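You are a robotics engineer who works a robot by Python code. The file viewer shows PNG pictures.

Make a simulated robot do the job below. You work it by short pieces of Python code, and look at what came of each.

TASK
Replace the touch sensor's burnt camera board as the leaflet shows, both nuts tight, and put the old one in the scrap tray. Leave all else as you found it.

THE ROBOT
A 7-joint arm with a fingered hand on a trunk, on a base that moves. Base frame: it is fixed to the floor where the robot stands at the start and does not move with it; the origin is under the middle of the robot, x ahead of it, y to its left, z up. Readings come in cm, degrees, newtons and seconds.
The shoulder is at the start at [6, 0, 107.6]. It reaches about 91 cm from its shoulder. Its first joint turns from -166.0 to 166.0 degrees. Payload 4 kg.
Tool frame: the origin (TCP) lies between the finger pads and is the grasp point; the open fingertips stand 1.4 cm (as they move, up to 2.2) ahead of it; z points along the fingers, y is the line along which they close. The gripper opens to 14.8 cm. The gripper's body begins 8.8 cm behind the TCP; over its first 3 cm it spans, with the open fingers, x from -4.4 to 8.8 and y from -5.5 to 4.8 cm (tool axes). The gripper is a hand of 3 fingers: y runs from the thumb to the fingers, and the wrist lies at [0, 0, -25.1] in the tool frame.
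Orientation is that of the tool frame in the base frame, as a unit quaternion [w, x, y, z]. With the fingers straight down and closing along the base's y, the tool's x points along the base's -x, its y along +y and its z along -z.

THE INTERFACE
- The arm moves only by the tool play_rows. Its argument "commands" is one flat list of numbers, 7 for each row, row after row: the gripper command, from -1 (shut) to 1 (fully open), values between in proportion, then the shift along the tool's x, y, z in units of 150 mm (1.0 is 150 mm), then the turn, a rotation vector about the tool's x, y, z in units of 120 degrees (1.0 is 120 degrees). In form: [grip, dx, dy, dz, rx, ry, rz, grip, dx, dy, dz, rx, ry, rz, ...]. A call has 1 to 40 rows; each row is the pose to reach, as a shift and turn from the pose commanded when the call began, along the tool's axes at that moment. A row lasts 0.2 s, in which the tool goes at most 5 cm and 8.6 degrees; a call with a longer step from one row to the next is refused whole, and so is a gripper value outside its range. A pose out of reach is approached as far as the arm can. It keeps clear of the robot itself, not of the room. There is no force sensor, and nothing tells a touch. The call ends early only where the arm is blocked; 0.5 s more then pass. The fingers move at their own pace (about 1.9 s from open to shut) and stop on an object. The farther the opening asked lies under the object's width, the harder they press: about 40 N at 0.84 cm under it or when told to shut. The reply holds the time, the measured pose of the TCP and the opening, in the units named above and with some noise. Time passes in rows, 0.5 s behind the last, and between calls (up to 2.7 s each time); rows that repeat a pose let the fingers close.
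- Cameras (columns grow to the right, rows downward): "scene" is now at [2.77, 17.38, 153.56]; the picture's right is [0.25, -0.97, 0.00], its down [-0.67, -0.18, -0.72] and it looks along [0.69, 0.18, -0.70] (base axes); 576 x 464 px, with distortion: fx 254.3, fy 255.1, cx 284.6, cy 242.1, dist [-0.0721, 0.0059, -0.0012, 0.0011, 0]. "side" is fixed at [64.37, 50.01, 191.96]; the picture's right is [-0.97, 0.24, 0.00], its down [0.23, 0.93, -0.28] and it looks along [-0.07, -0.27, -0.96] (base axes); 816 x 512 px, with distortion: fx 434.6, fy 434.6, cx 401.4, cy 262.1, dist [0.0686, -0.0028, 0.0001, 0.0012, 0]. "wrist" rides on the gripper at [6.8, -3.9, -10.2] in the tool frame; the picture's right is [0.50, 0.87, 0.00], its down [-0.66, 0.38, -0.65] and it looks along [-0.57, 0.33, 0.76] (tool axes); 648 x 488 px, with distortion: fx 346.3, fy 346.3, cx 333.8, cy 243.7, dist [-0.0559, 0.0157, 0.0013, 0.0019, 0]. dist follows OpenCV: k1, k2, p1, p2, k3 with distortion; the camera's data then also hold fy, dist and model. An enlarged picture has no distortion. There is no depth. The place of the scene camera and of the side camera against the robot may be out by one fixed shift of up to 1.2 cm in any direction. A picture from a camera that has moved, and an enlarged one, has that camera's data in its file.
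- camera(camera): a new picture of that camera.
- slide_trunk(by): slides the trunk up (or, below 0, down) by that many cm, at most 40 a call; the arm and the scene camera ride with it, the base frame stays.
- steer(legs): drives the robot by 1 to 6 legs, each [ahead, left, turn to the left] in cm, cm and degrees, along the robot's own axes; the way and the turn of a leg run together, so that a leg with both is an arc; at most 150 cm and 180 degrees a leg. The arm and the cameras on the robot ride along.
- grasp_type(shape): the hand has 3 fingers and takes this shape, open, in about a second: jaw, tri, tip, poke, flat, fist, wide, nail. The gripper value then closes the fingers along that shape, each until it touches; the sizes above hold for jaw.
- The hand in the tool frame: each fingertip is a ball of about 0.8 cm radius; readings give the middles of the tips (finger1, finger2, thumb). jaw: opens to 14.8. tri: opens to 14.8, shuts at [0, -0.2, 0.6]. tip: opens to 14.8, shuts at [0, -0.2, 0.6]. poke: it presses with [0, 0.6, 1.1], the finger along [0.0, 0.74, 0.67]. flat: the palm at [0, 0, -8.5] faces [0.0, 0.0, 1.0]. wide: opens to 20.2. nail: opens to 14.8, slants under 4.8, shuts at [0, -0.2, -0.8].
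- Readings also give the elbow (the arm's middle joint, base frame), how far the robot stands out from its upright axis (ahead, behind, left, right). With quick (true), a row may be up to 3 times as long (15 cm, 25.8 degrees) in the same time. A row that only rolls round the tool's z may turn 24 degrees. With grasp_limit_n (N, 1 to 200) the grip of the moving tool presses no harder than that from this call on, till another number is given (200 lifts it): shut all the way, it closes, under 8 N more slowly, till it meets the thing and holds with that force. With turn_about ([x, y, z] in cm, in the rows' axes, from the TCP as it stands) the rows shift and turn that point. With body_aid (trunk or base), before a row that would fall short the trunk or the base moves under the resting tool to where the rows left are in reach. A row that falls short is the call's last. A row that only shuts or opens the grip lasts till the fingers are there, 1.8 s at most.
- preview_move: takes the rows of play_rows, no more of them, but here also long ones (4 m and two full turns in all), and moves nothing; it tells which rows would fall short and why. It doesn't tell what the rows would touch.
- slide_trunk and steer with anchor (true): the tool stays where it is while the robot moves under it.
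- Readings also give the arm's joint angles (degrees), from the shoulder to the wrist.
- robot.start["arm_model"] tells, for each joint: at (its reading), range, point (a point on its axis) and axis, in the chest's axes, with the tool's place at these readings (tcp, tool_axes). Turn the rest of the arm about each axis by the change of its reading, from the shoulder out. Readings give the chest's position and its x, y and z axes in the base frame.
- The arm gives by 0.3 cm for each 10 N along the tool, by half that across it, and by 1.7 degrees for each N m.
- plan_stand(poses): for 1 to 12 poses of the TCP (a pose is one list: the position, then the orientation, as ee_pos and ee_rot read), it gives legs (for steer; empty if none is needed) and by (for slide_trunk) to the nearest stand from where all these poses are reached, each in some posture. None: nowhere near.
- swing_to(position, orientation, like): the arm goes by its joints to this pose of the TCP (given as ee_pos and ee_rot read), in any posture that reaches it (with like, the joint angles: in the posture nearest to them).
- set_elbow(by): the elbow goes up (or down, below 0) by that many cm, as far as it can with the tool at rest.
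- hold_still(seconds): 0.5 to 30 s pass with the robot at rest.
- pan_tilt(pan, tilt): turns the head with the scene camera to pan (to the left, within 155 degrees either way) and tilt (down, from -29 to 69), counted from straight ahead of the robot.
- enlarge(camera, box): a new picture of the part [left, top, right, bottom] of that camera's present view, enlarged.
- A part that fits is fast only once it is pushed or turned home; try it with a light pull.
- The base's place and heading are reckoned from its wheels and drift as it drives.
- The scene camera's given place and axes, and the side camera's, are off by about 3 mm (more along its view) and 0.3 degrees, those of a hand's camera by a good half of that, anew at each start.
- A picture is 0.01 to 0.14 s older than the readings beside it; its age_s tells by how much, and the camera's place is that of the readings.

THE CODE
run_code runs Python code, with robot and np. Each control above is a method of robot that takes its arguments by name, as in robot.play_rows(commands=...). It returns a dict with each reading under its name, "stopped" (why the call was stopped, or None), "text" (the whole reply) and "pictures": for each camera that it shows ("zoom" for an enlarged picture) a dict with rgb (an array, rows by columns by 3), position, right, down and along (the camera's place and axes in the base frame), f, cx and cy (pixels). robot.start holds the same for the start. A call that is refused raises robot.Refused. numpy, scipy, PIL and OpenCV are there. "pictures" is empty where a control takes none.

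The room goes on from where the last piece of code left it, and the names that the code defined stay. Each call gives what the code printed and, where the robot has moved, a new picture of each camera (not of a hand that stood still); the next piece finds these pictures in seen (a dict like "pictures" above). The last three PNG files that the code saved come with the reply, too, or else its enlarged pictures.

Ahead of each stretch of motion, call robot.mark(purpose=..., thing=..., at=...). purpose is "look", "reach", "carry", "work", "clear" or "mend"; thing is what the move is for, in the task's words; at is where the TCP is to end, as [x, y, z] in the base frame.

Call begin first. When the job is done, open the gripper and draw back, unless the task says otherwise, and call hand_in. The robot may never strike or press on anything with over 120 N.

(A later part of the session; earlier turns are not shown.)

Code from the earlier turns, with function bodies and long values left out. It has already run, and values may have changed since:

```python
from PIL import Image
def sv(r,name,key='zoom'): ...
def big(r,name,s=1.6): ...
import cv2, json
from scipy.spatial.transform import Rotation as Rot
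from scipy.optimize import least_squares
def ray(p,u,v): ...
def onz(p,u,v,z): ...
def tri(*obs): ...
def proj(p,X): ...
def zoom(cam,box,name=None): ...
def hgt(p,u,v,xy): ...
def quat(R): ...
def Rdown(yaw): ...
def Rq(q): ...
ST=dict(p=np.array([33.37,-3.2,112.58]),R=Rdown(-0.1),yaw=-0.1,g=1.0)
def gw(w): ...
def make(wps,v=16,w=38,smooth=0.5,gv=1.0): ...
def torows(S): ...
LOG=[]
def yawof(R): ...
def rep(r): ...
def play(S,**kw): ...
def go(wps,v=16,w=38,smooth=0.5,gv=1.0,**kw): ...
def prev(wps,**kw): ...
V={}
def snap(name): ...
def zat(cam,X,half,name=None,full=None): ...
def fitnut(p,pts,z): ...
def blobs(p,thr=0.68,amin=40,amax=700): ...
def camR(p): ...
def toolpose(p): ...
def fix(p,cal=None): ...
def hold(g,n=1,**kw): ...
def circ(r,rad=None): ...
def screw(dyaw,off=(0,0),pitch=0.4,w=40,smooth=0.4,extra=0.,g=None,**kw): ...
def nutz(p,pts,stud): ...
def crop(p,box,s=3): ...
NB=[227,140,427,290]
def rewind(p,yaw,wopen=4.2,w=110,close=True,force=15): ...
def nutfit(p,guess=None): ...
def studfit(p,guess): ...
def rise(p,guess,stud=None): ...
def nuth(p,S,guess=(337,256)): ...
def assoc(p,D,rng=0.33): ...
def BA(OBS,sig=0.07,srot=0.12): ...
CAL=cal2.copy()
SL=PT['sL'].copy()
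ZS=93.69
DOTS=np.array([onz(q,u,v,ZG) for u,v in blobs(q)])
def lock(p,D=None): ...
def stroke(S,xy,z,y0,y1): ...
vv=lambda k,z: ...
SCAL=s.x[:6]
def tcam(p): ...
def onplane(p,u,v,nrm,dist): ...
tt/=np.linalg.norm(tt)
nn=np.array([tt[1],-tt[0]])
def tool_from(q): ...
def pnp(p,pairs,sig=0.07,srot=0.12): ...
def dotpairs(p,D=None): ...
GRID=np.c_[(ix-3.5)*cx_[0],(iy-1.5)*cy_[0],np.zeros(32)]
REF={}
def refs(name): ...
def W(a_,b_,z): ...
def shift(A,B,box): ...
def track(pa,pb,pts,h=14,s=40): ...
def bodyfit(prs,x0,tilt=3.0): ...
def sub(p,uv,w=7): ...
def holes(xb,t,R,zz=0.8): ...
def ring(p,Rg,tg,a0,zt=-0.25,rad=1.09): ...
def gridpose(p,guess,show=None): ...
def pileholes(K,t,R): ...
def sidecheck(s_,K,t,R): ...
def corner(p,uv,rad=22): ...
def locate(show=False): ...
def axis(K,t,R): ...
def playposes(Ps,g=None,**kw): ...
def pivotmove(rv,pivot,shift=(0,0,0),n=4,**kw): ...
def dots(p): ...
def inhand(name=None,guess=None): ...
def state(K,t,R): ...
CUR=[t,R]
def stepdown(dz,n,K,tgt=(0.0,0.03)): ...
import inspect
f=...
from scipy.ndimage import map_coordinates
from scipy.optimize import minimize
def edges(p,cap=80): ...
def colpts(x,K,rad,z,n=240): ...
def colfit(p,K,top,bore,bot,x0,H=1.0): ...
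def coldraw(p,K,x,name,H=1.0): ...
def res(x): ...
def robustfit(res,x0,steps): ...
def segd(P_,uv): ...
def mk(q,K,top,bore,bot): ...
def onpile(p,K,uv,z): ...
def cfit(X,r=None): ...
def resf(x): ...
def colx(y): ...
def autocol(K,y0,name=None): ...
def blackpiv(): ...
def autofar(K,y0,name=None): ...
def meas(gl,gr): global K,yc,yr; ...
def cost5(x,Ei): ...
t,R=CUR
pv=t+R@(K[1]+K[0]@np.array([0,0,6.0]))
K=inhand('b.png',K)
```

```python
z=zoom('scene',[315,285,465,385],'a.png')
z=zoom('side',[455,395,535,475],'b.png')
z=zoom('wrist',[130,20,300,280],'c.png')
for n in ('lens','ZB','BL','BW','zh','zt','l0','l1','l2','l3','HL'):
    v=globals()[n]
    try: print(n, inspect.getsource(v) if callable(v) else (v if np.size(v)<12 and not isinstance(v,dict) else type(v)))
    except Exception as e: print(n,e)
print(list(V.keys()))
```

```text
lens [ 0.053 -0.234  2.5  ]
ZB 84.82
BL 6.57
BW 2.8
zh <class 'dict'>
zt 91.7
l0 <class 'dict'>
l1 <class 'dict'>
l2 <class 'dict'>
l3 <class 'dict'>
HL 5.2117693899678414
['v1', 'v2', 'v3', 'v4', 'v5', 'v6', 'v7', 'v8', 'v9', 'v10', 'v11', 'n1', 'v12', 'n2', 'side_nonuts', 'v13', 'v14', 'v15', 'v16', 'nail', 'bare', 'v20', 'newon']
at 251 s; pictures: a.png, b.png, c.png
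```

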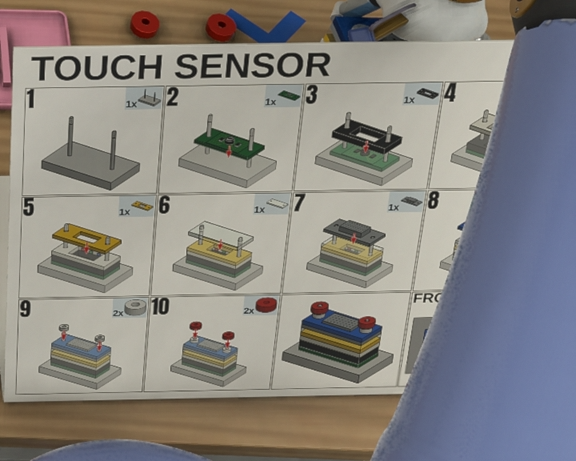

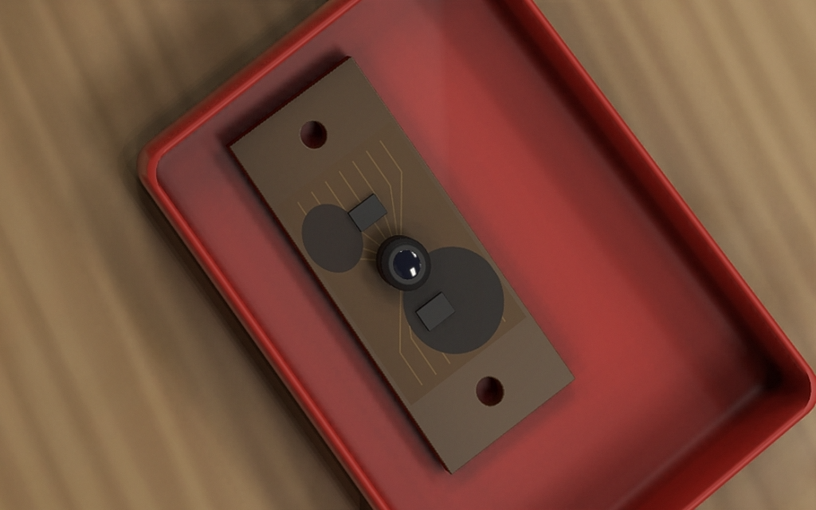

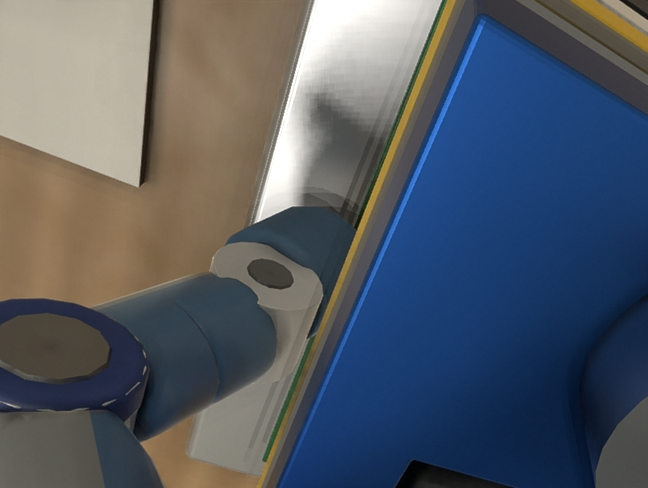

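```python
robot.mark(purpose='clear',thing='pile of plates and collars',at=[67.2,-4.0,86.5])
rows=[]; ws=[6.1,6.5,6.9,7.3,7.8,8.5,9.4]; up=[0.1,0.2,0.25,0.3,0.3,0.3,0.3]
for w_,u_ in zip(ws,up): rows+=[float(gw(w_)),*map(float,ST['R'].T@np.array([0,0,u_])/15),0,0,0]
r=robot.play_rows(commands=rows); ST.update(p=ST['p']+[0,0,0.3],g=gw(9.4)); rep(r)
Kg=(Rot.from_rotvec([4.8,0.8,0],degrees=True).as_matrix(),K[1]+K[0]@np.array([0,0,1.25]))
z=zoom('side',[322,160,378,216],'c.png')
try:
    K=inhand('b.png',Kg); CUR[:]=locate(); state(K,*CUR)
except Exception as e: print(e)
```

```text
t 254.2 pos [67.3, -4.19, 86.47] err [ 0.087 -0.178 -0.073] yaw -77.2 roterr [ 0.01  0.13 -0.12] w 9.33 j [17.7, 61.1, 2.4, 65.8, -0.7, 48.5, -29.0] elb [37.97, 3.13, 128.0] chestz 114.9  
   tips [[4.67, 2.62, 0.61], [-4.7, 2.73, 0.6], [0.07, -5.55, 0.66]]
pile in tool [-0.098 -1.315 -5.361] rot [ 4.714  0.896 -0.237] dots 32 of 37 0.08
located by ['Xa', 'Xb', 'Xc'] [0.1 0.1 0.1] tool [67.316 -4.112 86.389] tool-cmd [ 0.103 -0.1   -0.154] rot [ 0.242 -4.888 -0.267]
   depth 8.85 offset [-0.   -0.03] lean [-0.11  0.05  0.03]
at 254 s; pictures: scene, wrist, side, c.png, b.png
```

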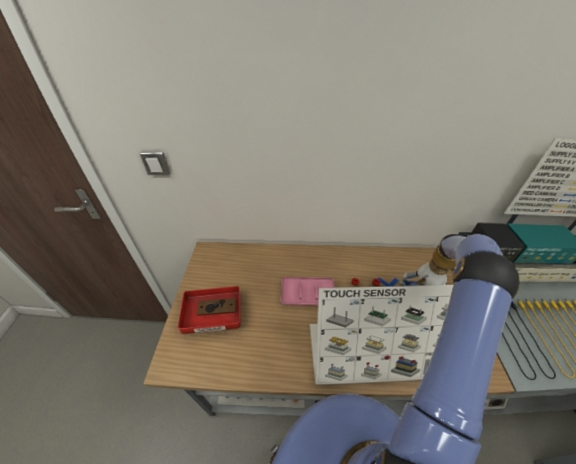

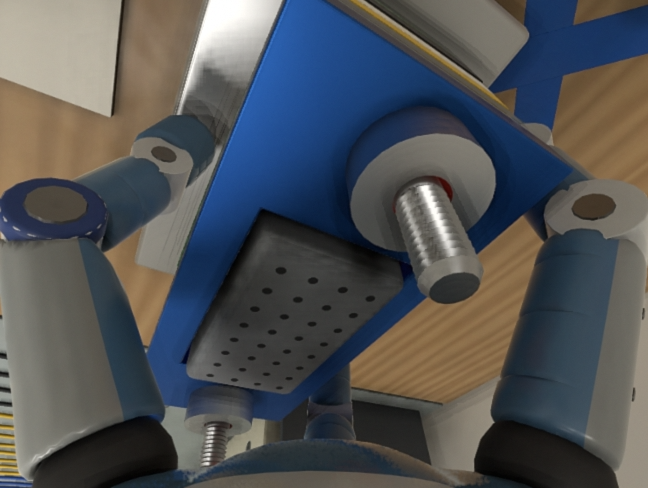

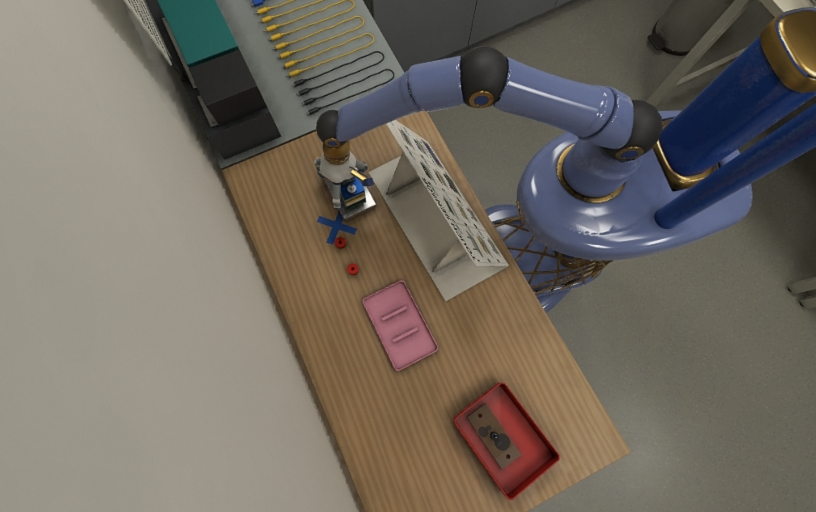

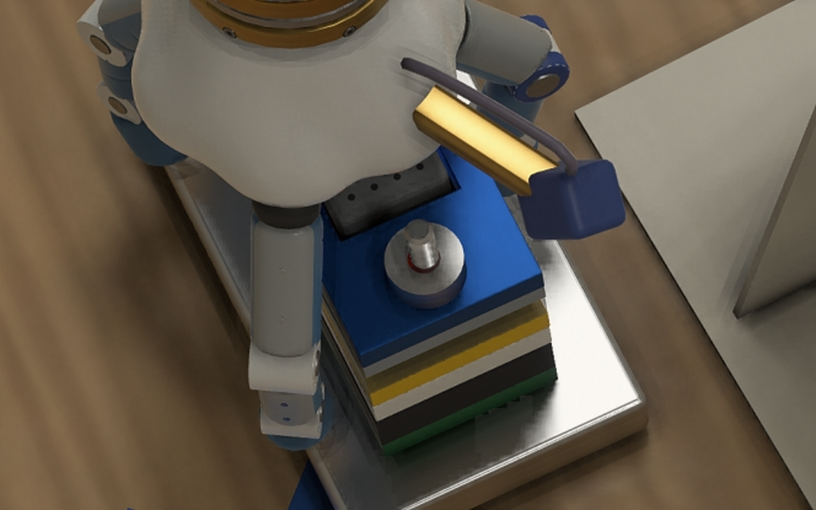

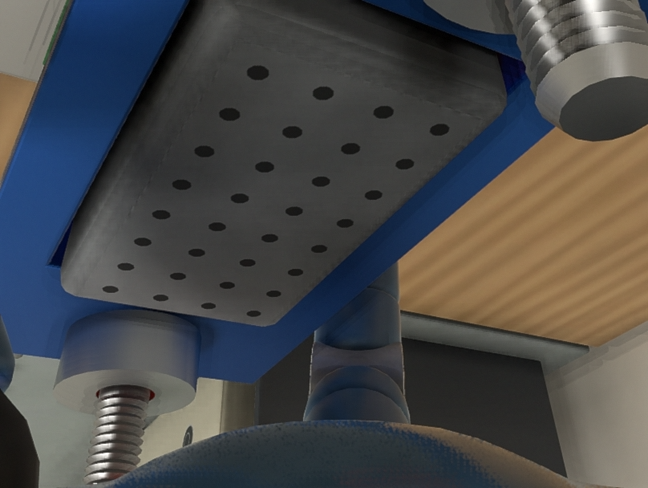

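```python
def playfull(Ps,preview=False,**kw):
    rows=[]
    for p_,R_,g_ in Ps: rows+=[float(g_),*map(float,ST['R'].T@(p_-ST['p'])/15),*map(float,Rot.from_matrix(ST['R'].T@R_).as_rotvec(degrees=True)/120)]
    if preview: return robot.preview_move(commands=rows)
    r=robot.play_rows(commands=rows,**kw); ST.update(p=np.array(Ps[-1][0]),R=Ps[-1][1].copy(),g=float(Ps[-1][2]))
    LOG.append((dict(ST),{k:v for k,v in r.items() if k!='pictures'})); rep(r)
    if r['stopped']: print(r['text']); raise RuntimeError('stopped')
    return r
zs=zoom('side',[320,225,380,285],'a.png'); zs=fix(zs,SCAL)
im=zs['rgb'].astype(int); m=((im[...,0]>90)&(im[...,0]>2.2*im[...,1])).astype(np.uint8); n_,lab,st_,ce=cv2.connectedComponentsWithStats(m)
for i in range(1,n_):
    if st_[i,4]>500:
        x0,y0,w_,h_=st_[i,:4]; print(st_[i],onz(zs,x0+w_/2,y0+h_/2,82.5))
for s_,r_ in LOG:
    if abs(s_['p'][0]-70.7)<0.3 and abs(s_['p'][1]-10.6)<0.3 or abs(s_['p'][0]-69.1)<0.3 and abs(s_['p'][1]-18.3)<0.3: print(s_['p'],s_['yaw'],s_['g'],r_['ee_pos'],r_.get('fingertips'))
```

```text
[ 278  103   94   88 5646] [70.754 10.211 82.5  ]
[ 381  326   98   94 6220] [69.099 18.109 82.5  ]
[69.1 18.3 83.9] -110.0 -1.0 [69.27, 18.18, 83.9] [[1.61, 0.99, 0.51], [-1.69, 0.89, 0.53], [0.06, -2.08, 0.7]]
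[69.1 18.3 83.4] -110.0 -0.4054054054054054 [69.21, 18.15, 83.48] [[2.71, 1.45, 0.52], [-2.44, 1.27, 0.46], [0.05, -3.19, 0.53]]
[70.7  10.6  83.38] -77.0 -0.4054054054054054 [70.75, 10.48, 83.48] [[3.06, 1.76, 0.47], [-2.8, 1.65, 0.49], [-0.04, -3.26, 0.49]]
at 254 s; pictures: a.png
```

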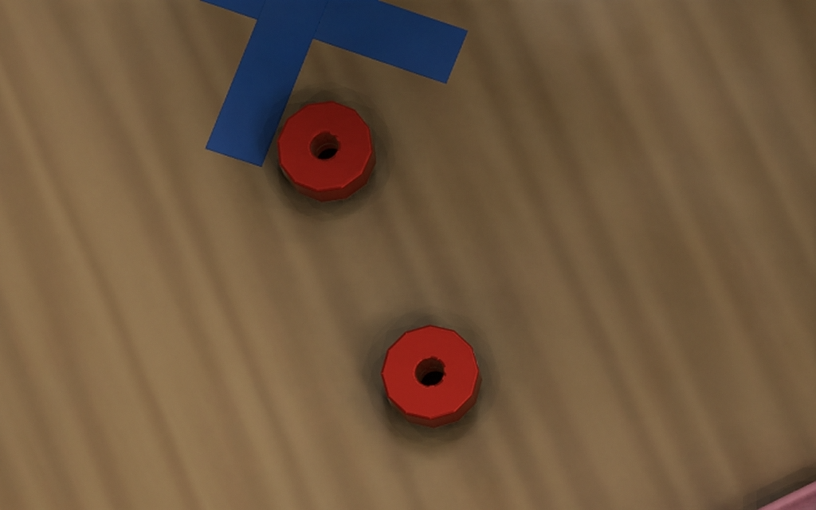

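```python
print(onz(zs,326,146,83.15),onz(zs,430,372,83.15))
p0=ST['p'].copy(); y0=ST['yaw']; tilt=Rot.from_matrix(ST['R']@Rdown(y0).T).as_rotvec()
a=p0+np.r_[-0.35*nn,2.5]; b=p0+np.r_[-0.5*nn,9.0]
S=make([dict(p=a,g=gw(10.8),v=7),dict(p=b),dict(p=[68.6,2.5,97.0],g=gw(8.5)),dict(p=[70.8,9.8,94.0],yaw=-77,g=gw(6.0)),dict(p=[70.75,10.6,87],g=gw(4.8)),dict(p=[70.75,10.6,83.45],v=7)],v=16,smooth=0.5)
Ps=[]
for s in S:
    f=np.clip(1-(s[2]-p0[2]-1.5)/7.0,0,1) if not Ps or f>0 else 0
    Ps.append((s[:3],Rot.from_rotvec(tilt*f).as_matrix()@Rdown(s[3]),s[4]))
print(len(S)); print(S.round(2))
print(playfull(Ps,preview=True)['text'][:400])
```

```text
[70.677 10.421 83.15 ] [69.061 18.266 83.15 ]
16
[[ 67.17  -4.02  86.84 -77.19   0.29]
 [ 67.06  -4.05  87.67 -77.19   0.35]
 [ 66.92  -4.08  89.46 -77.19   0.42]
 [ 66.81  -4.09  92.   -77.19   0.46]
 [ 66.98  -3.33  94.46 -77.19   0.42]
 [ 67.49  -1.43  96.02 -77.19   0.33]
 [ 68.3    1.4   96.45 -77.18   0.2 ]
 [ 69.14   4.29  96.1  -77.14   0.07]
 [ 69.97   7.06  95.05 -77.07  -0.06]
 [ 70.53   9.07  93.25 -77.02  -0.18]
 [ 70.76  10.14  90.69 -77.    -0.26]
 [ 70.76  10.45  88.   -77.    -0.32]
 [ 70.75  10.58  85.95 -77.    -0.35]
 [ 70.75  10.6   84.57 -77.    -0.35]
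 [ 70.75  10.6   83.75 -77.    -0.35]
 [ 70.75  10.6   83.45 -77.    -0.35]]
every row is in reach
fingertips at the last pose, as now bent (base frame): [[72.4, 15.7, 82.9], [74.5, 6.5, 82.9], [65.5, 9.3, 82.9]]
at 254 s; pictures: scene, wrist, side
```

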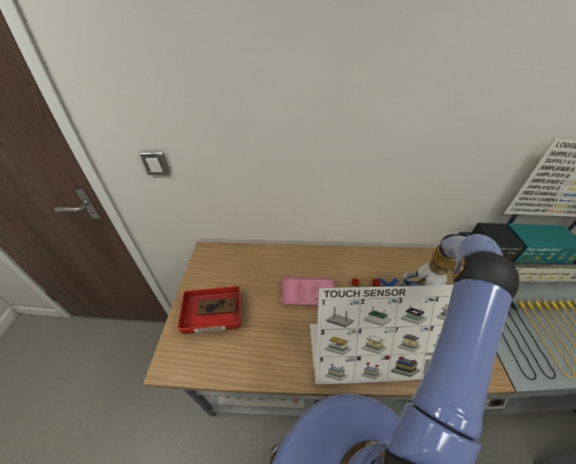

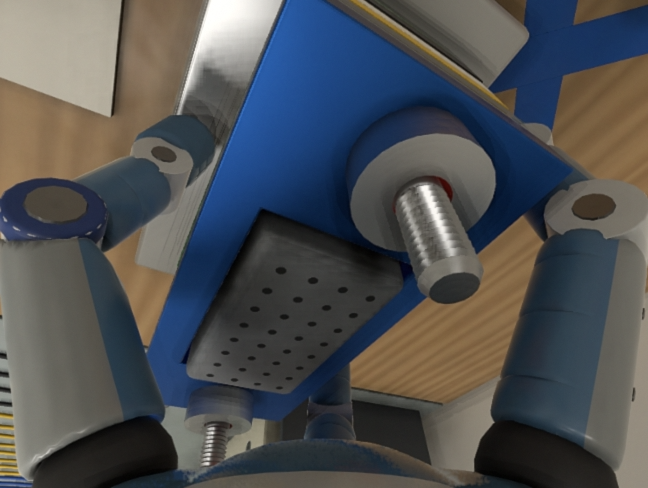

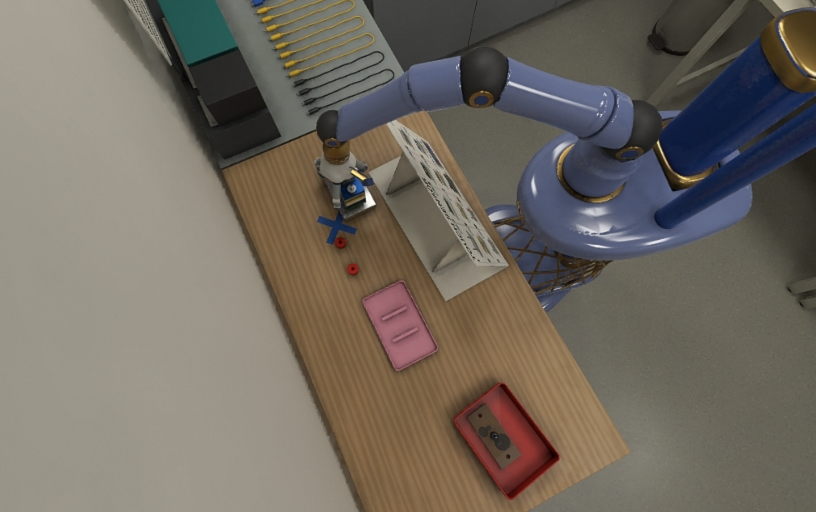

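```python
S=make([dict(p=a,g=gw(10.8),v=7),dict(p=b+[0,0,0.4]),dict(p=[68.6,2.5,97.0],g=gw(8.5)),dict(p=[70.7,9.8,94.0],yaw=-77,g=gw(6.0)),dict(p=[70.65,10.55,87],g=gw(4.8)),dict(p=[70.65,10.55,83.45],v=7)],v=16,smooth=0.5)
Ps=[]
for s in S:
    f=np.clip(1-(s[2]-p0[2]-1.5)/7.0,0,1) if not Ps or f>0 else 0
    Ps.append((s[:3],Rot.from_rotvec(tilt*f).as_matrix()@Rdown(s[3]),s[4]))
robot.mark(purpose='reach',thing='left nut',at=[70.65,10.55,83.45])
r=playfull(Ps); ST['yaw']=-77.0; print(np.abs(ST['R']-Rdown(-77)).max())
z=zoom('wrist',NB,'a.png'); zs2=zoom('side',[280,140,416,225])
Image.fromarray(np.vstack([V['side_nonuts']['rgb'],zs2['rgb']])).save('b.png')
print(onz(fix(z),337,256,83.15))
```

```text
t 257.9 pos [70.66, 10.35, 83.66] err [ 0.01 -0.2   0.21] yaw -77.2 roterr [ 0.07  0.09 -0.41] w 4.74 j [2.5, 70.8, 1.6, 50.8, -1.8, 58.4, -13.8] elb [41.54, 11.16, 122.24] chestz 114.9  
   tips [[2.8, 1.59, 0.52], [-2.75, 1.59, 0.56], [0.0, -3.13, 0.59]]
0.0
[70.76  10.717 83.15 ]
at 258 s; pictures: scene, wrist, side, a.png, b.png
```

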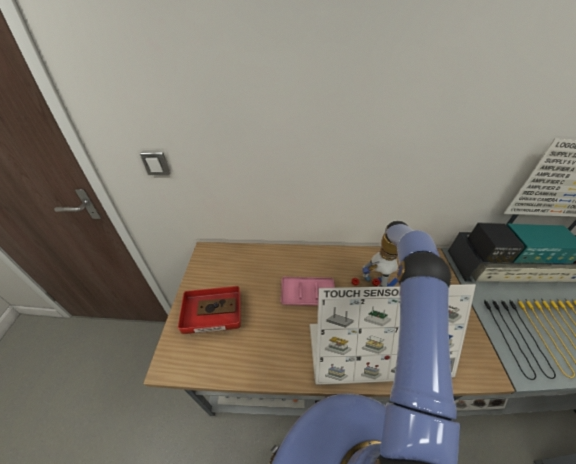

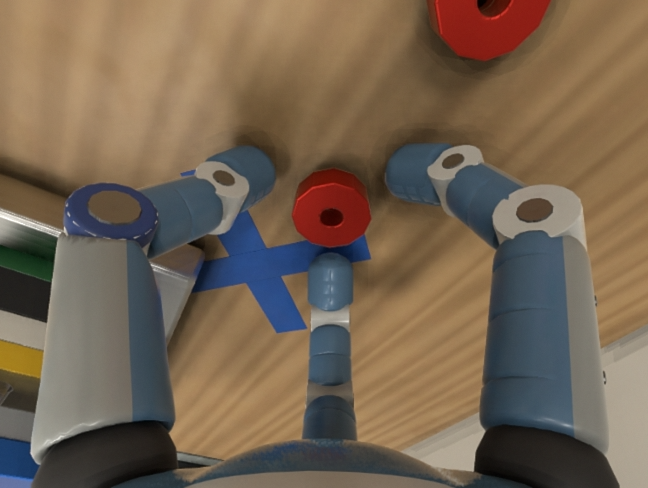

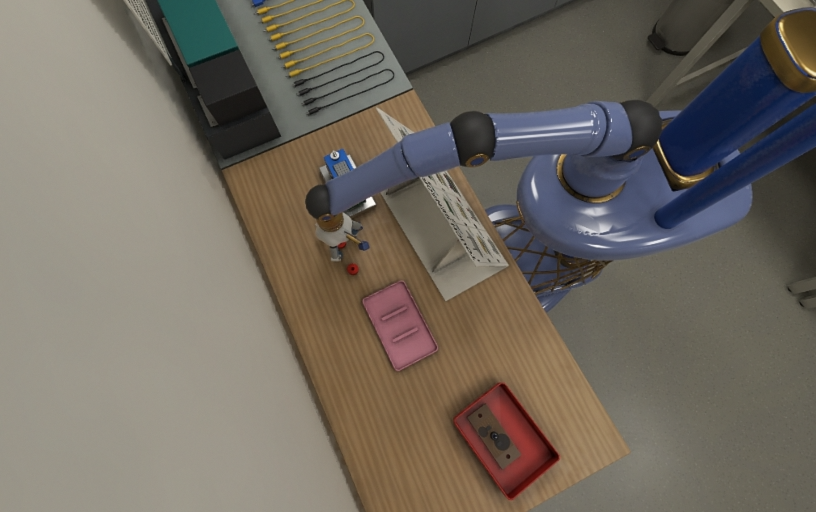

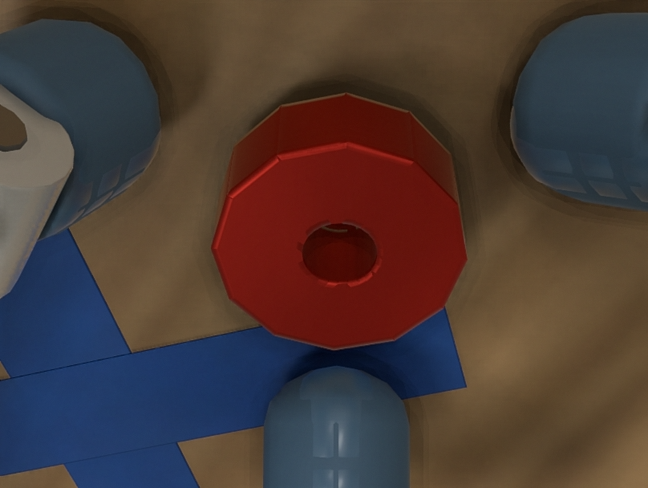

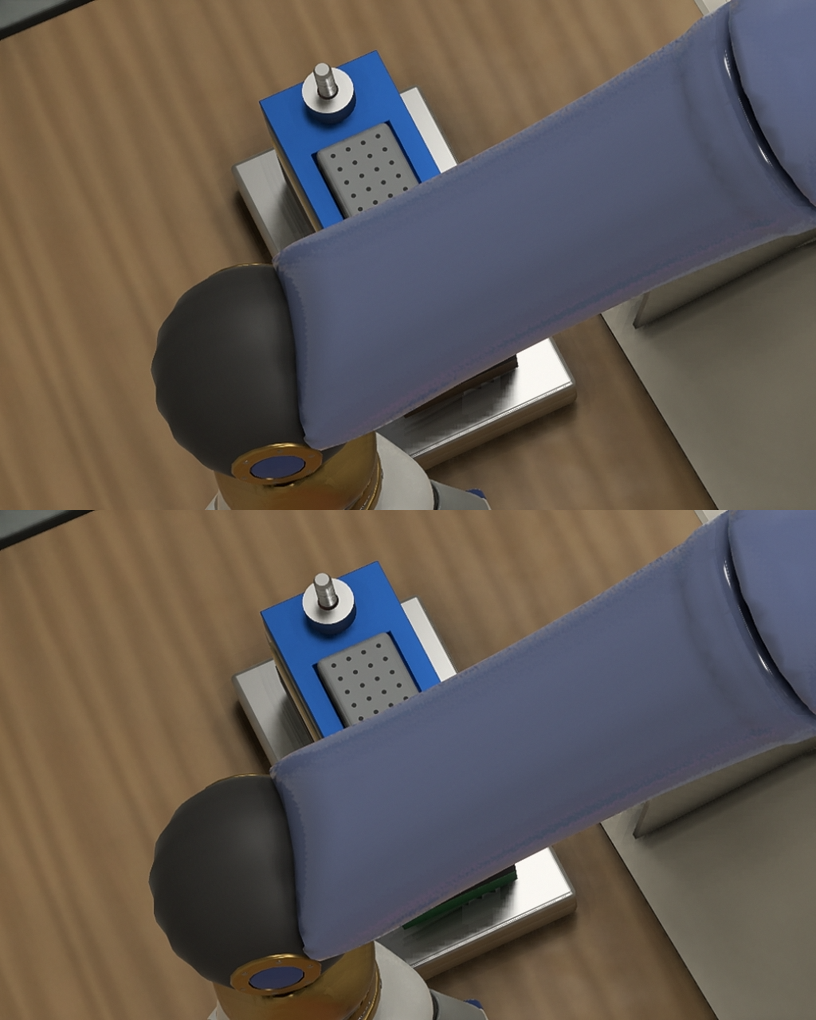

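```python
def nuttool(p,guess,name=None,RN=1.475,x0=None):
    """pose of the nut's top face in the tool frame: centre, spin, tilt"""
    q=tcam(p); E=edges(p,40)
    def pts(x,dz=0,n=8):
        an=np.radians(x[3]+30*np.arange(13)); Vt=np.c_[RN*np.cos(an),RN*np.sin(an),np.full(13,dz)]
        s=np.linspace(0,1,n,endpoint=False)[:,None,None]; X=(Vt[:-1]*(1-s)+Vt[1:]*s).reshape(-1,3)
        return proj(q,Rot.from_rotvec([x[4],x[5],0],degrees=True).apply(X)+x[:3])
    def cost(x,Ei):
        T=pts(x); B=pts(x,1.17); up=B.mean(0)-T.mean(0); up/=np.linalg.norm(up); d=(B-B.mean(0))@up; B=B[d>0.5*d.max()]
        f=lambda uv: map_coordinates(Ei,[uv[:,1],uv[:,0]],order=1).mean()
        return -f(T)-0.4*f(B)
    Eb=cv2.GaussianBlur(E,(0,0),2.5); Ef=cv2.GaussianBlur(E,(0,0),0.7); o_,d_=ray(q,*guess); best=None
    for z0 in (0,0.4):
      c0=o_+d_*(z0-o_[2])/d_[2]
      for an in (0,10,20):
        x=np.array([*c0,an,0,0.]); J=np.zeros((6,6)); J[0,0]=J[1,1]=.05; J[2,:3]=d_*0.3; J[3,3]=5; J[4,4]=J[5,5]=2
        for Ei,s in ((Eb,1),(Ef,0.3)):
            o=minimize(cost,x,args=(Ei,),method='Nelder-Mead',options=dict(initial_simplex=x+s*np.vstack([np.zeros(6),J]),xatol=2e-3,fatol=1e-2)); x=o.x
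        if best is None or o.fun<best.fun: best=o
    x=best.x; print('nut top in tool',x[:3],'spin %.1f'%(x[3]%30),'tilt',x[4:],'score %.1f'%-best.fun)
    if name:
        im=p['rgb'].copy()
        for u,v in pts(x,0,4): cv2.circle(im,(int(round(u)),int(round(v))),1,(0,255,0),-1)
        for u,v in pts(x,1.17,2): cv2.circle(im,(int(round(u)),int(round(v))),1,(255,255,0),-1)
        Image.fromarray(im).save(name)
    return x
xn=nuttool(z,(340,250),'a.png')
for k in ('n1','n2','v5','v6','v7','v8','v9','v10','v11','v12'):
    v=V[k]; print(k,type(v), list(v.keys())[:5] if isinstance(v,dict) else '')
print(type(REF), list(REF.keys())[:8] if isinstance(REF,dict) else '')
```

```text
nut top in tool [ 0.272 -0.068  0.195] spin 2.9 tilt [-0.744 -1.759] score 55.9
n1 <class 'dict'> ['zR', 'st']
n2 <class 'dict'> ['zR', 'st', 'zS']
v5 <class 'dict'> ['full', 'st', 'rd', 'zR', 'zG']
v6 <class 'dict'> ['full', 'st', 'rd', 'zR', 'zG']
v7 <class 'dict'> ['full', 'st', 'rd', 'zR']
v8 <class 'dict'> ['full', 'st', 'rd', 'zR']
v9 <class 'dict'> ['full', 'st', 'rd', 'zR']
v10 <class 'dict'> ['full', 'st', 'rd', 'zR']
v11 <class 'dict'> ['zR', 'st']
v12 <class 'dict'> ['full', 'st', 'rd', 'zR', 'zO']
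<class 'dict'> ['down', 'top', 'old92', 'old85', 'old85b', 'oldtop', 'oldtop2']
at 258 s; pictures: a.png
```

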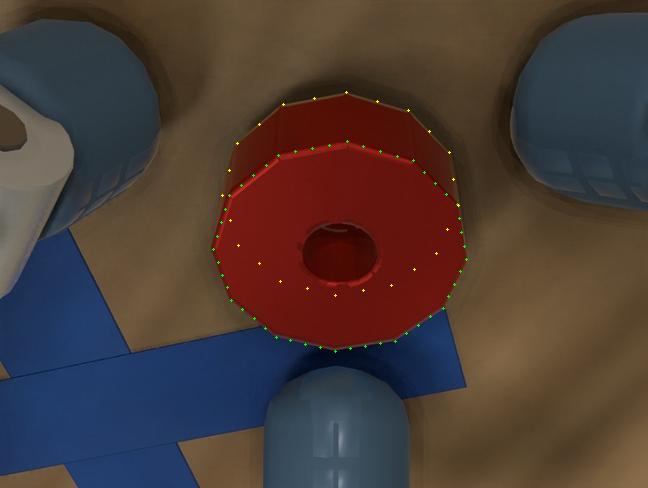

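```python
p1=ST['p']+np.r_[0.2*tt,-0.17]
play([np.r_[(ST['p']+p1)/2,-71,gw(4.8)],np.r_[p1,-64.5,gw(4.4)],np.r_[p1,-64.5,-1]],grasp_limit_n=15)
z=zoom('wrist',NB,'b.png'); xn=nuttool(z,(336,252),'a.png')
```

```text
t 259.4 pos [70.72, 10.52, 83.43] err [ 0.114 -0.225  0.15 ] yaw -64.5 roterr [-0.22 -0.13 -0.02] w 2.68 j [3.2, 70.7, 3.9, 51.3, -4.5, 58.0, -25.3] elb [41.11, 10.79, 122.8] chestz 114.9  
   tips [[1.98, 1.14, 0.6], [-1.87, 1.14, 0.65], [-0.03, -2.15, 0.58]]
nut top in tool [ 0.153 -0.053  0.155] spin 15.8 tilt [-0.038 -1.434] score 55.8
at 259 s; pictures: scene, wrist, side, b.png, a.png
```

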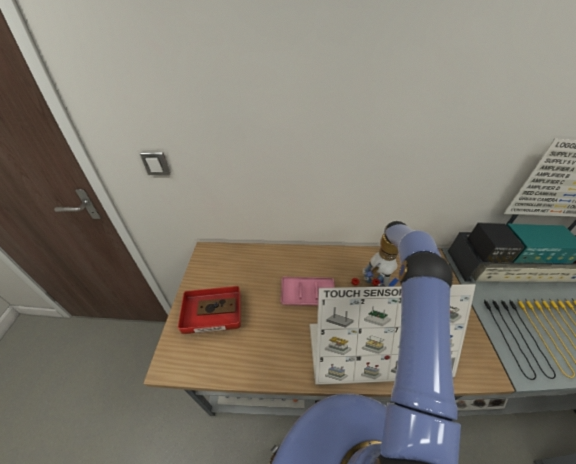

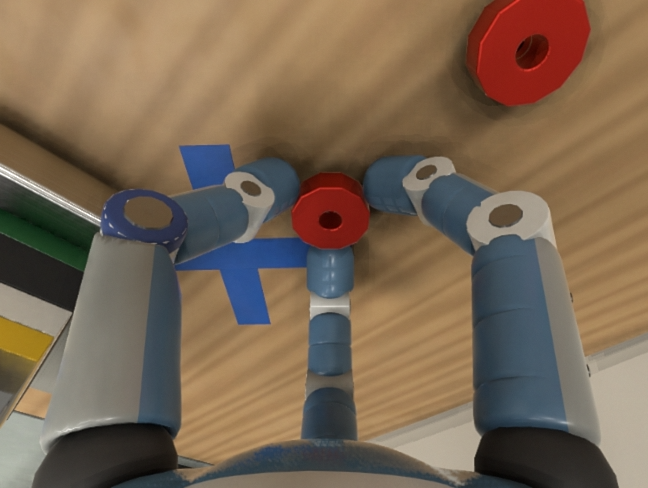

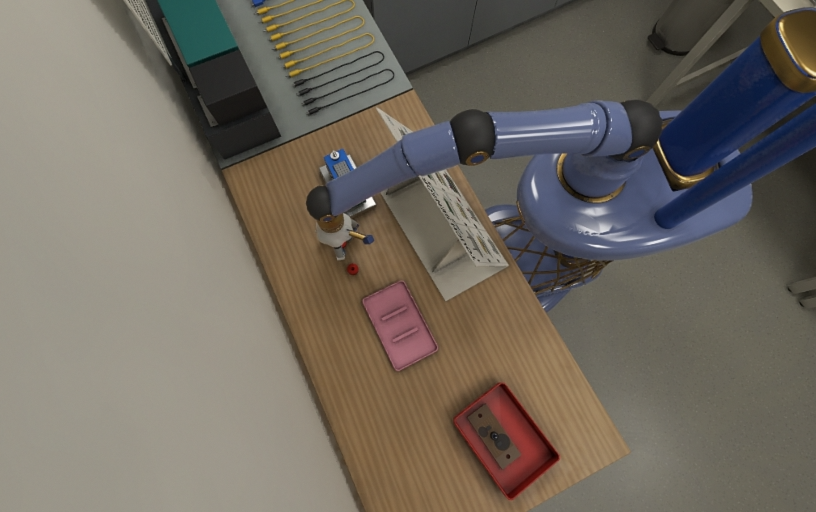

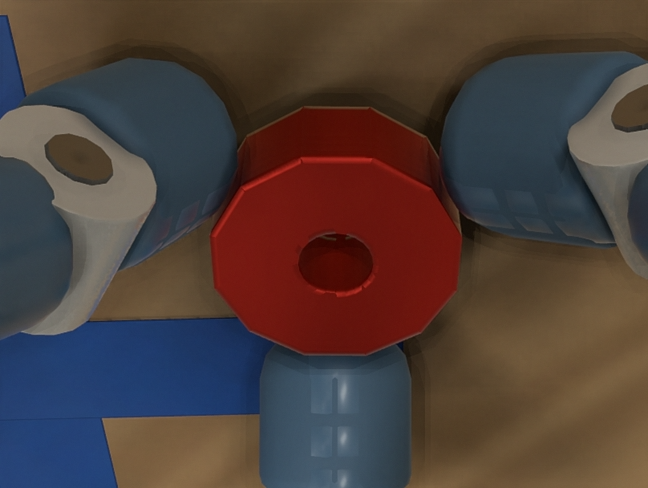

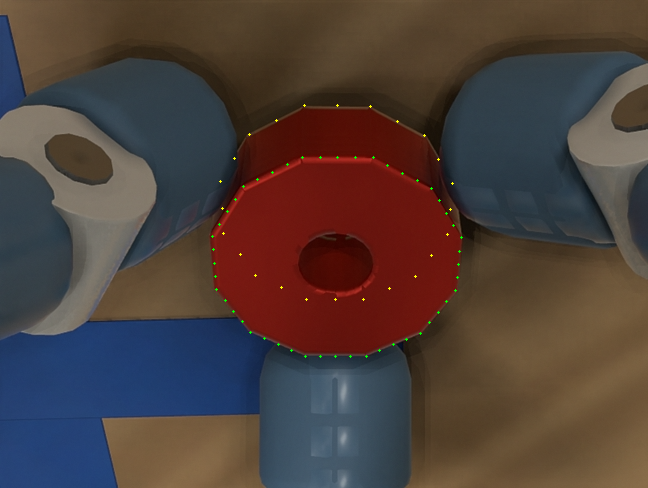

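```python
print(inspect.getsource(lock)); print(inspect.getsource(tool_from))
t,R=CUR; D2=(GRID@K[0].T+K[1])@R.T+t
print(DOTS.shape,D2.shape,DOTS.mean(0),D2.mean(0))
robot.mark(purpose='carry',thing='left nut',at=[64.4,0.6,96.0])
p0=ST['p'].copy()
r=go([dict(dz=2.0,v=7),dict(p=[70.5,10.2,93],yaw=-30),dict(p=[68.2,6.5,97.6],yaw=15),dict(p=[64.4,0.62,97.6],yaw=55),dict(p=[64.4,0.62,96.1],yaw=64,v=5)],v=15,w=75)
z=zoom('wrist',NB,'b.png'); xn=nuttool(z,(336,252),'a.png',RN=1.5); print(circ(r))
```

```text
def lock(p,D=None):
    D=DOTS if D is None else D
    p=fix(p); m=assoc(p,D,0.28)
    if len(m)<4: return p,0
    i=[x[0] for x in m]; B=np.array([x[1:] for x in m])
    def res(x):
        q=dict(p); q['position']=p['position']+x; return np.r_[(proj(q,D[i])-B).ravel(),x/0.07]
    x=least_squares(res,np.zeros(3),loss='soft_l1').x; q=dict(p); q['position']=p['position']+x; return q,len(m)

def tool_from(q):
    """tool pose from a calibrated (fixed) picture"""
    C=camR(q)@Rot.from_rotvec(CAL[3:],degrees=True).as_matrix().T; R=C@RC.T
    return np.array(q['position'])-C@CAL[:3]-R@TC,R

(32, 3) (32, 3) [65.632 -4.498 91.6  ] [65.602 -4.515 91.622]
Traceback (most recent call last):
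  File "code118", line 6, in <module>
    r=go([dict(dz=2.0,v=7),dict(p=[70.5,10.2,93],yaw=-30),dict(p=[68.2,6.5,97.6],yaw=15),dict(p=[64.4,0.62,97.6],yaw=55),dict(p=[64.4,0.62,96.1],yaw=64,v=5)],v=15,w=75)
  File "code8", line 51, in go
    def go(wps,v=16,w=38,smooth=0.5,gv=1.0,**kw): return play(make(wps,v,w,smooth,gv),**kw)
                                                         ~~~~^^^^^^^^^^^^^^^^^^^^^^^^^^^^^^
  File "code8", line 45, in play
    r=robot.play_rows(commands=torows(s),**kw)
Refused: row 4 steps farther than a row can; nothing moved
at 259 s; pictures: scene, wrist, side
```

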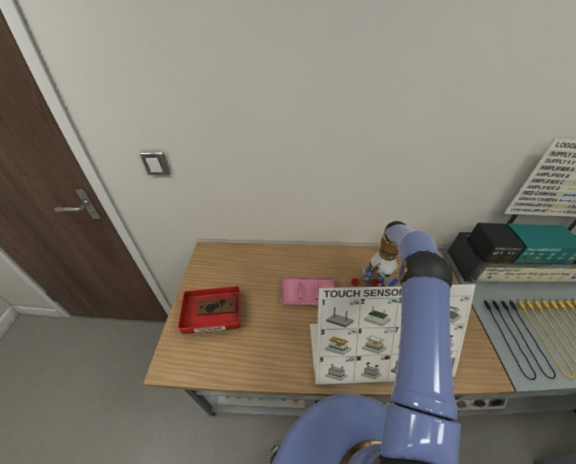

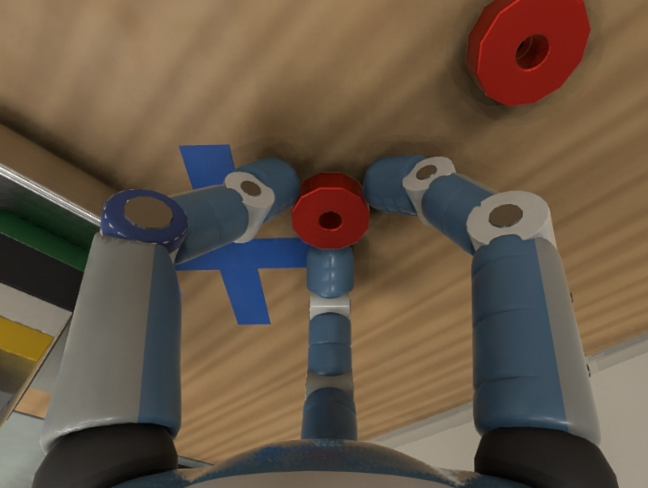

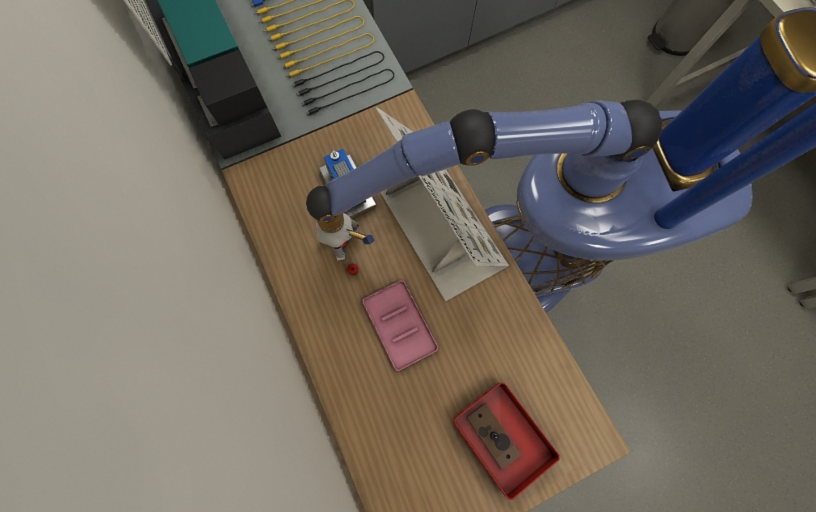

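```python
DOTS0=DOTS.copy(); DOTS=DOTS+np.r_[(D2-DOTS0).mean(0)[:2],0] if np.abs(D2-DOTS0).max()<0.3 else DOTS+np.r_[(D2.mean(0)-DOTS0.mean(0))[:2],0]
r=go([dict(dz=2.0,yaw=-54,v=7),dict(p=[70.5,10.2,93],yaw=-26),dict(p=[68.2,6.5,97.4],yaw=5),dict(p=[64.4,0.62,97.4],yaw=45),dict(p=[64.4,0.62,96.1],yaw=64,v=5)],v=15,w=42)
z=zoom('wrist',NB,'b.png'); xn=nuttool(z,(336,252),'a.png',RN=1.5); print(circ(r))
```

```text
t 263.5 pos [64.37, 0.47, 96.04] err [-0.03 -0.15 -0.06] yaw 64.0 roterr [-0.02  0.26  0.01] w 2.47 j [28.8, 52.3, 30.2, 71.5, -26.7, 63.2, -150.5] elb [34.18, 0.49, 132.96] chestz 114.9  
   tips [[1.74, 0.99, 0.59], [-1.6, 0.98, 0.5], [0.0, -1.72, 0.47]]
nut top in tool [0.012 0.169 0.338] spin 14.7 tilt [ 1.012 -1.221] score 53.6
[0.073 0.147 1.868]
at 263 s; pictures: scene, wrist, side, b.png, a.png
```

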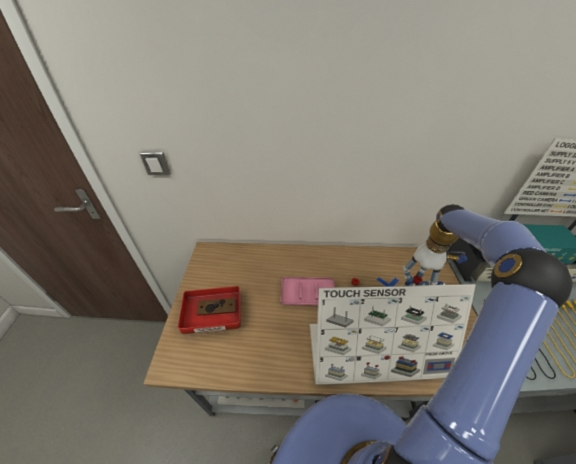

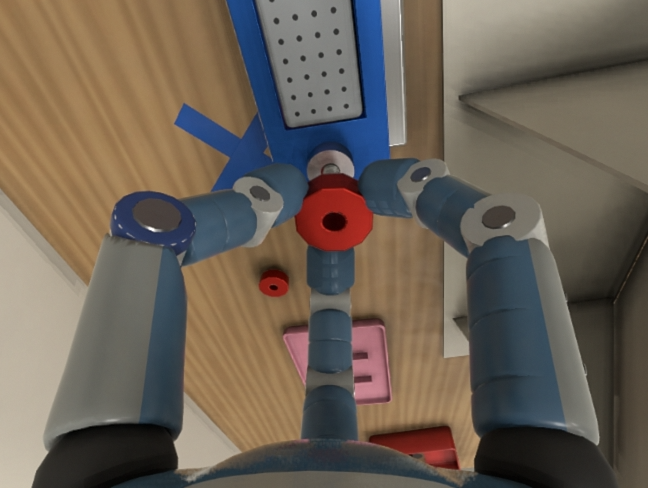

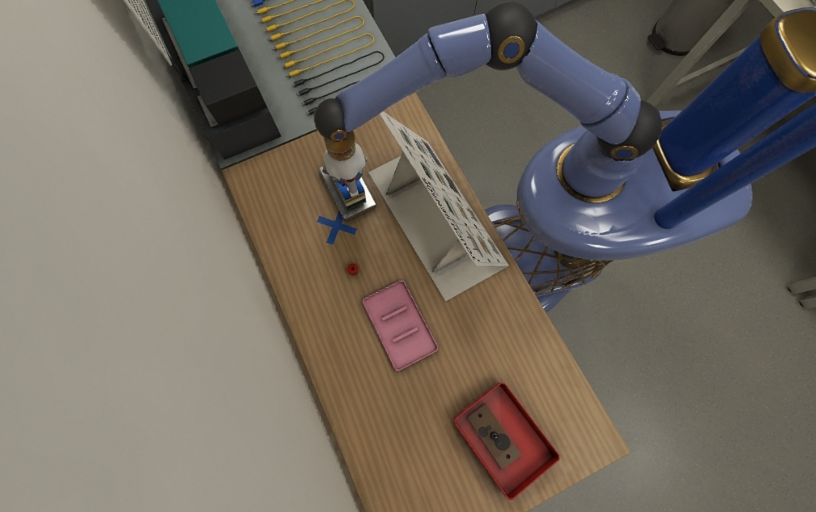

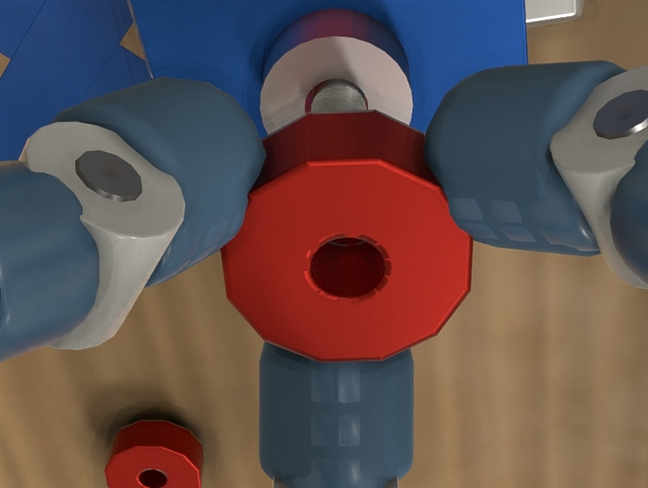

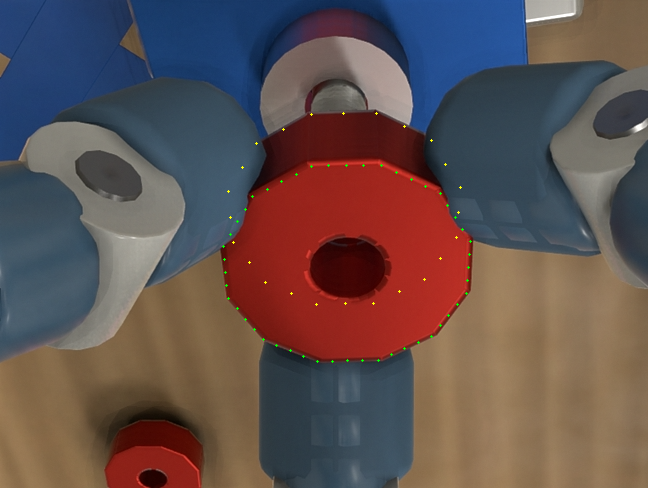

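```python
def gelpose(box,name=None):
    p=zoom('wrist',box,name); q=fix(p); m=assoc(q,DOTS,0.28); i=[x[0] for x in m]; B=np.array([x[1:] for x in m])
    def res(x): return np.r_[((proj(fix(p,CAL+x),DOTS[i])-B)/0.3).ravel(),x[:3]/0.1,x[3:]/0.15]
    o=least_squares(res,np.zeros(6),loss='soft_l1'); t,R=tool_from(fix(p,CAL+o.x))
    print('dots',len(m),'rms %.2f'%(0.3*np.sqrt(np.mean(o.fun[:-6]**2))),'tool',t,'tool-cmd',t-ST['p'],'rot',Rot.from_matrix(R@ST['R'].T).as_rotvec(degrees=True)); return t,R
def nutworld(xn,t,R,S):
    top=t+R@xn[:3]; print('nut top - stud tip',top-S); return top-S
t,R=gelpose([220,0,420,150],'c.png'); d=nutworld(xn,t,R,SL)
q=tcam(z); im=z['rgb'].copy(); an=np.linspace(0,2*np.pi,40)
for rad,zz_,c in ((0.4,92.0,(0,255,0)),(1.1,92.0,(255,255,0)),(0.29,ZS,(0,255,255))):
    for u,v in proj(q,(np.c_[SL[0]+rad*np.cos(an),SL[1]+rad*np.sin(an),np.full(40,zz_)]-t)@R): cv2.circle(im,(int(round(u)),int(round(v))),1,c,-1)
Image.fromarray(im).save('a.png')
```

```text
dots 25 rms 0.80 tool [64.511  0.631 96.043] tool-cmd [ 0.111  0.011 -0.057] rot [-0.12   0.241 -0.103]
nut top - stud tip [-0.126  0.115  2.005]
at 263 s; pictures: c.png, a.png
```

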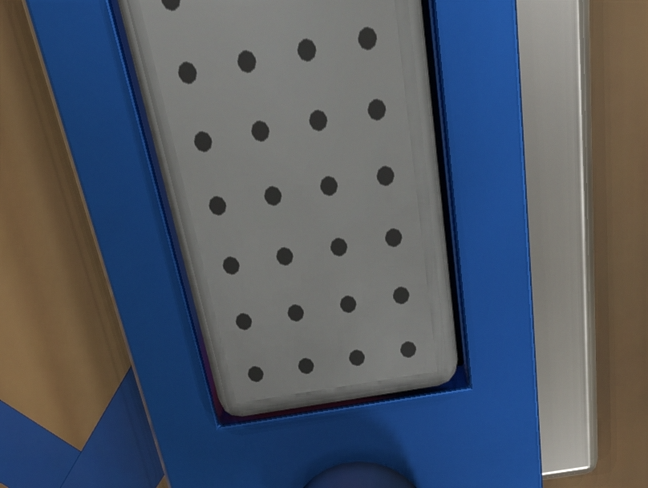

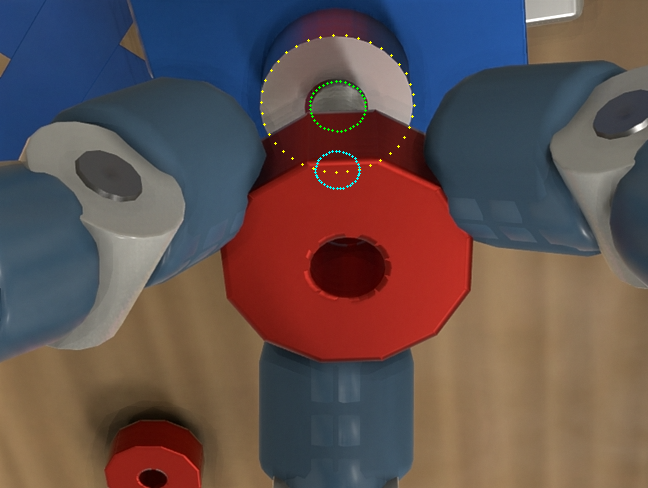

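```python
p1=ST['p']+[0.13,-0.08,0]
r=go([dict(p=p1+[0,0,-0.5],v=2.5),dict(p=p1+[0,0,-1.5],v=2)],smooth=0.3)
z=zoom('wrist',NB,'b.png'); xn=nuttool(z,(346,265),None,RN=1.5); t,R=gelpose([220,0,420,150]); d=nutworld(xn,t,R,SL)
```

```text
t 264.9 pos [64.6, 0.52, 94.53] err [ 0.07 -0.02 -0.07] yaw 64.0 roterr [-0.02  0.26 -0.24] w 2.46 j [28.4, 53.7, 29.7, 71.6, -27.1, 61.7, -150.1] elb [34.53, 0.19, 132.28] chestz 114.9  
   tips [[1.76, 0.95, 0.47], [-1.6, 0.98, 0.5], [0.0, -1.72, 0.47]]
nut top in tool [-0.007  0.214  0.439] spin 14.0 tilt [ 0.443 -3.498] score 53.4
dots 25 rms 0.42 tool [64.625  0.72  94.477] tool-cmd [ 0.095  0.18  -0.123] rot [-0.125  0.28  -0.207]
nut top - stud tip [-0.043  0.242  0.339]
at 265 s; pictures: scene, wrist, side, b.png
```

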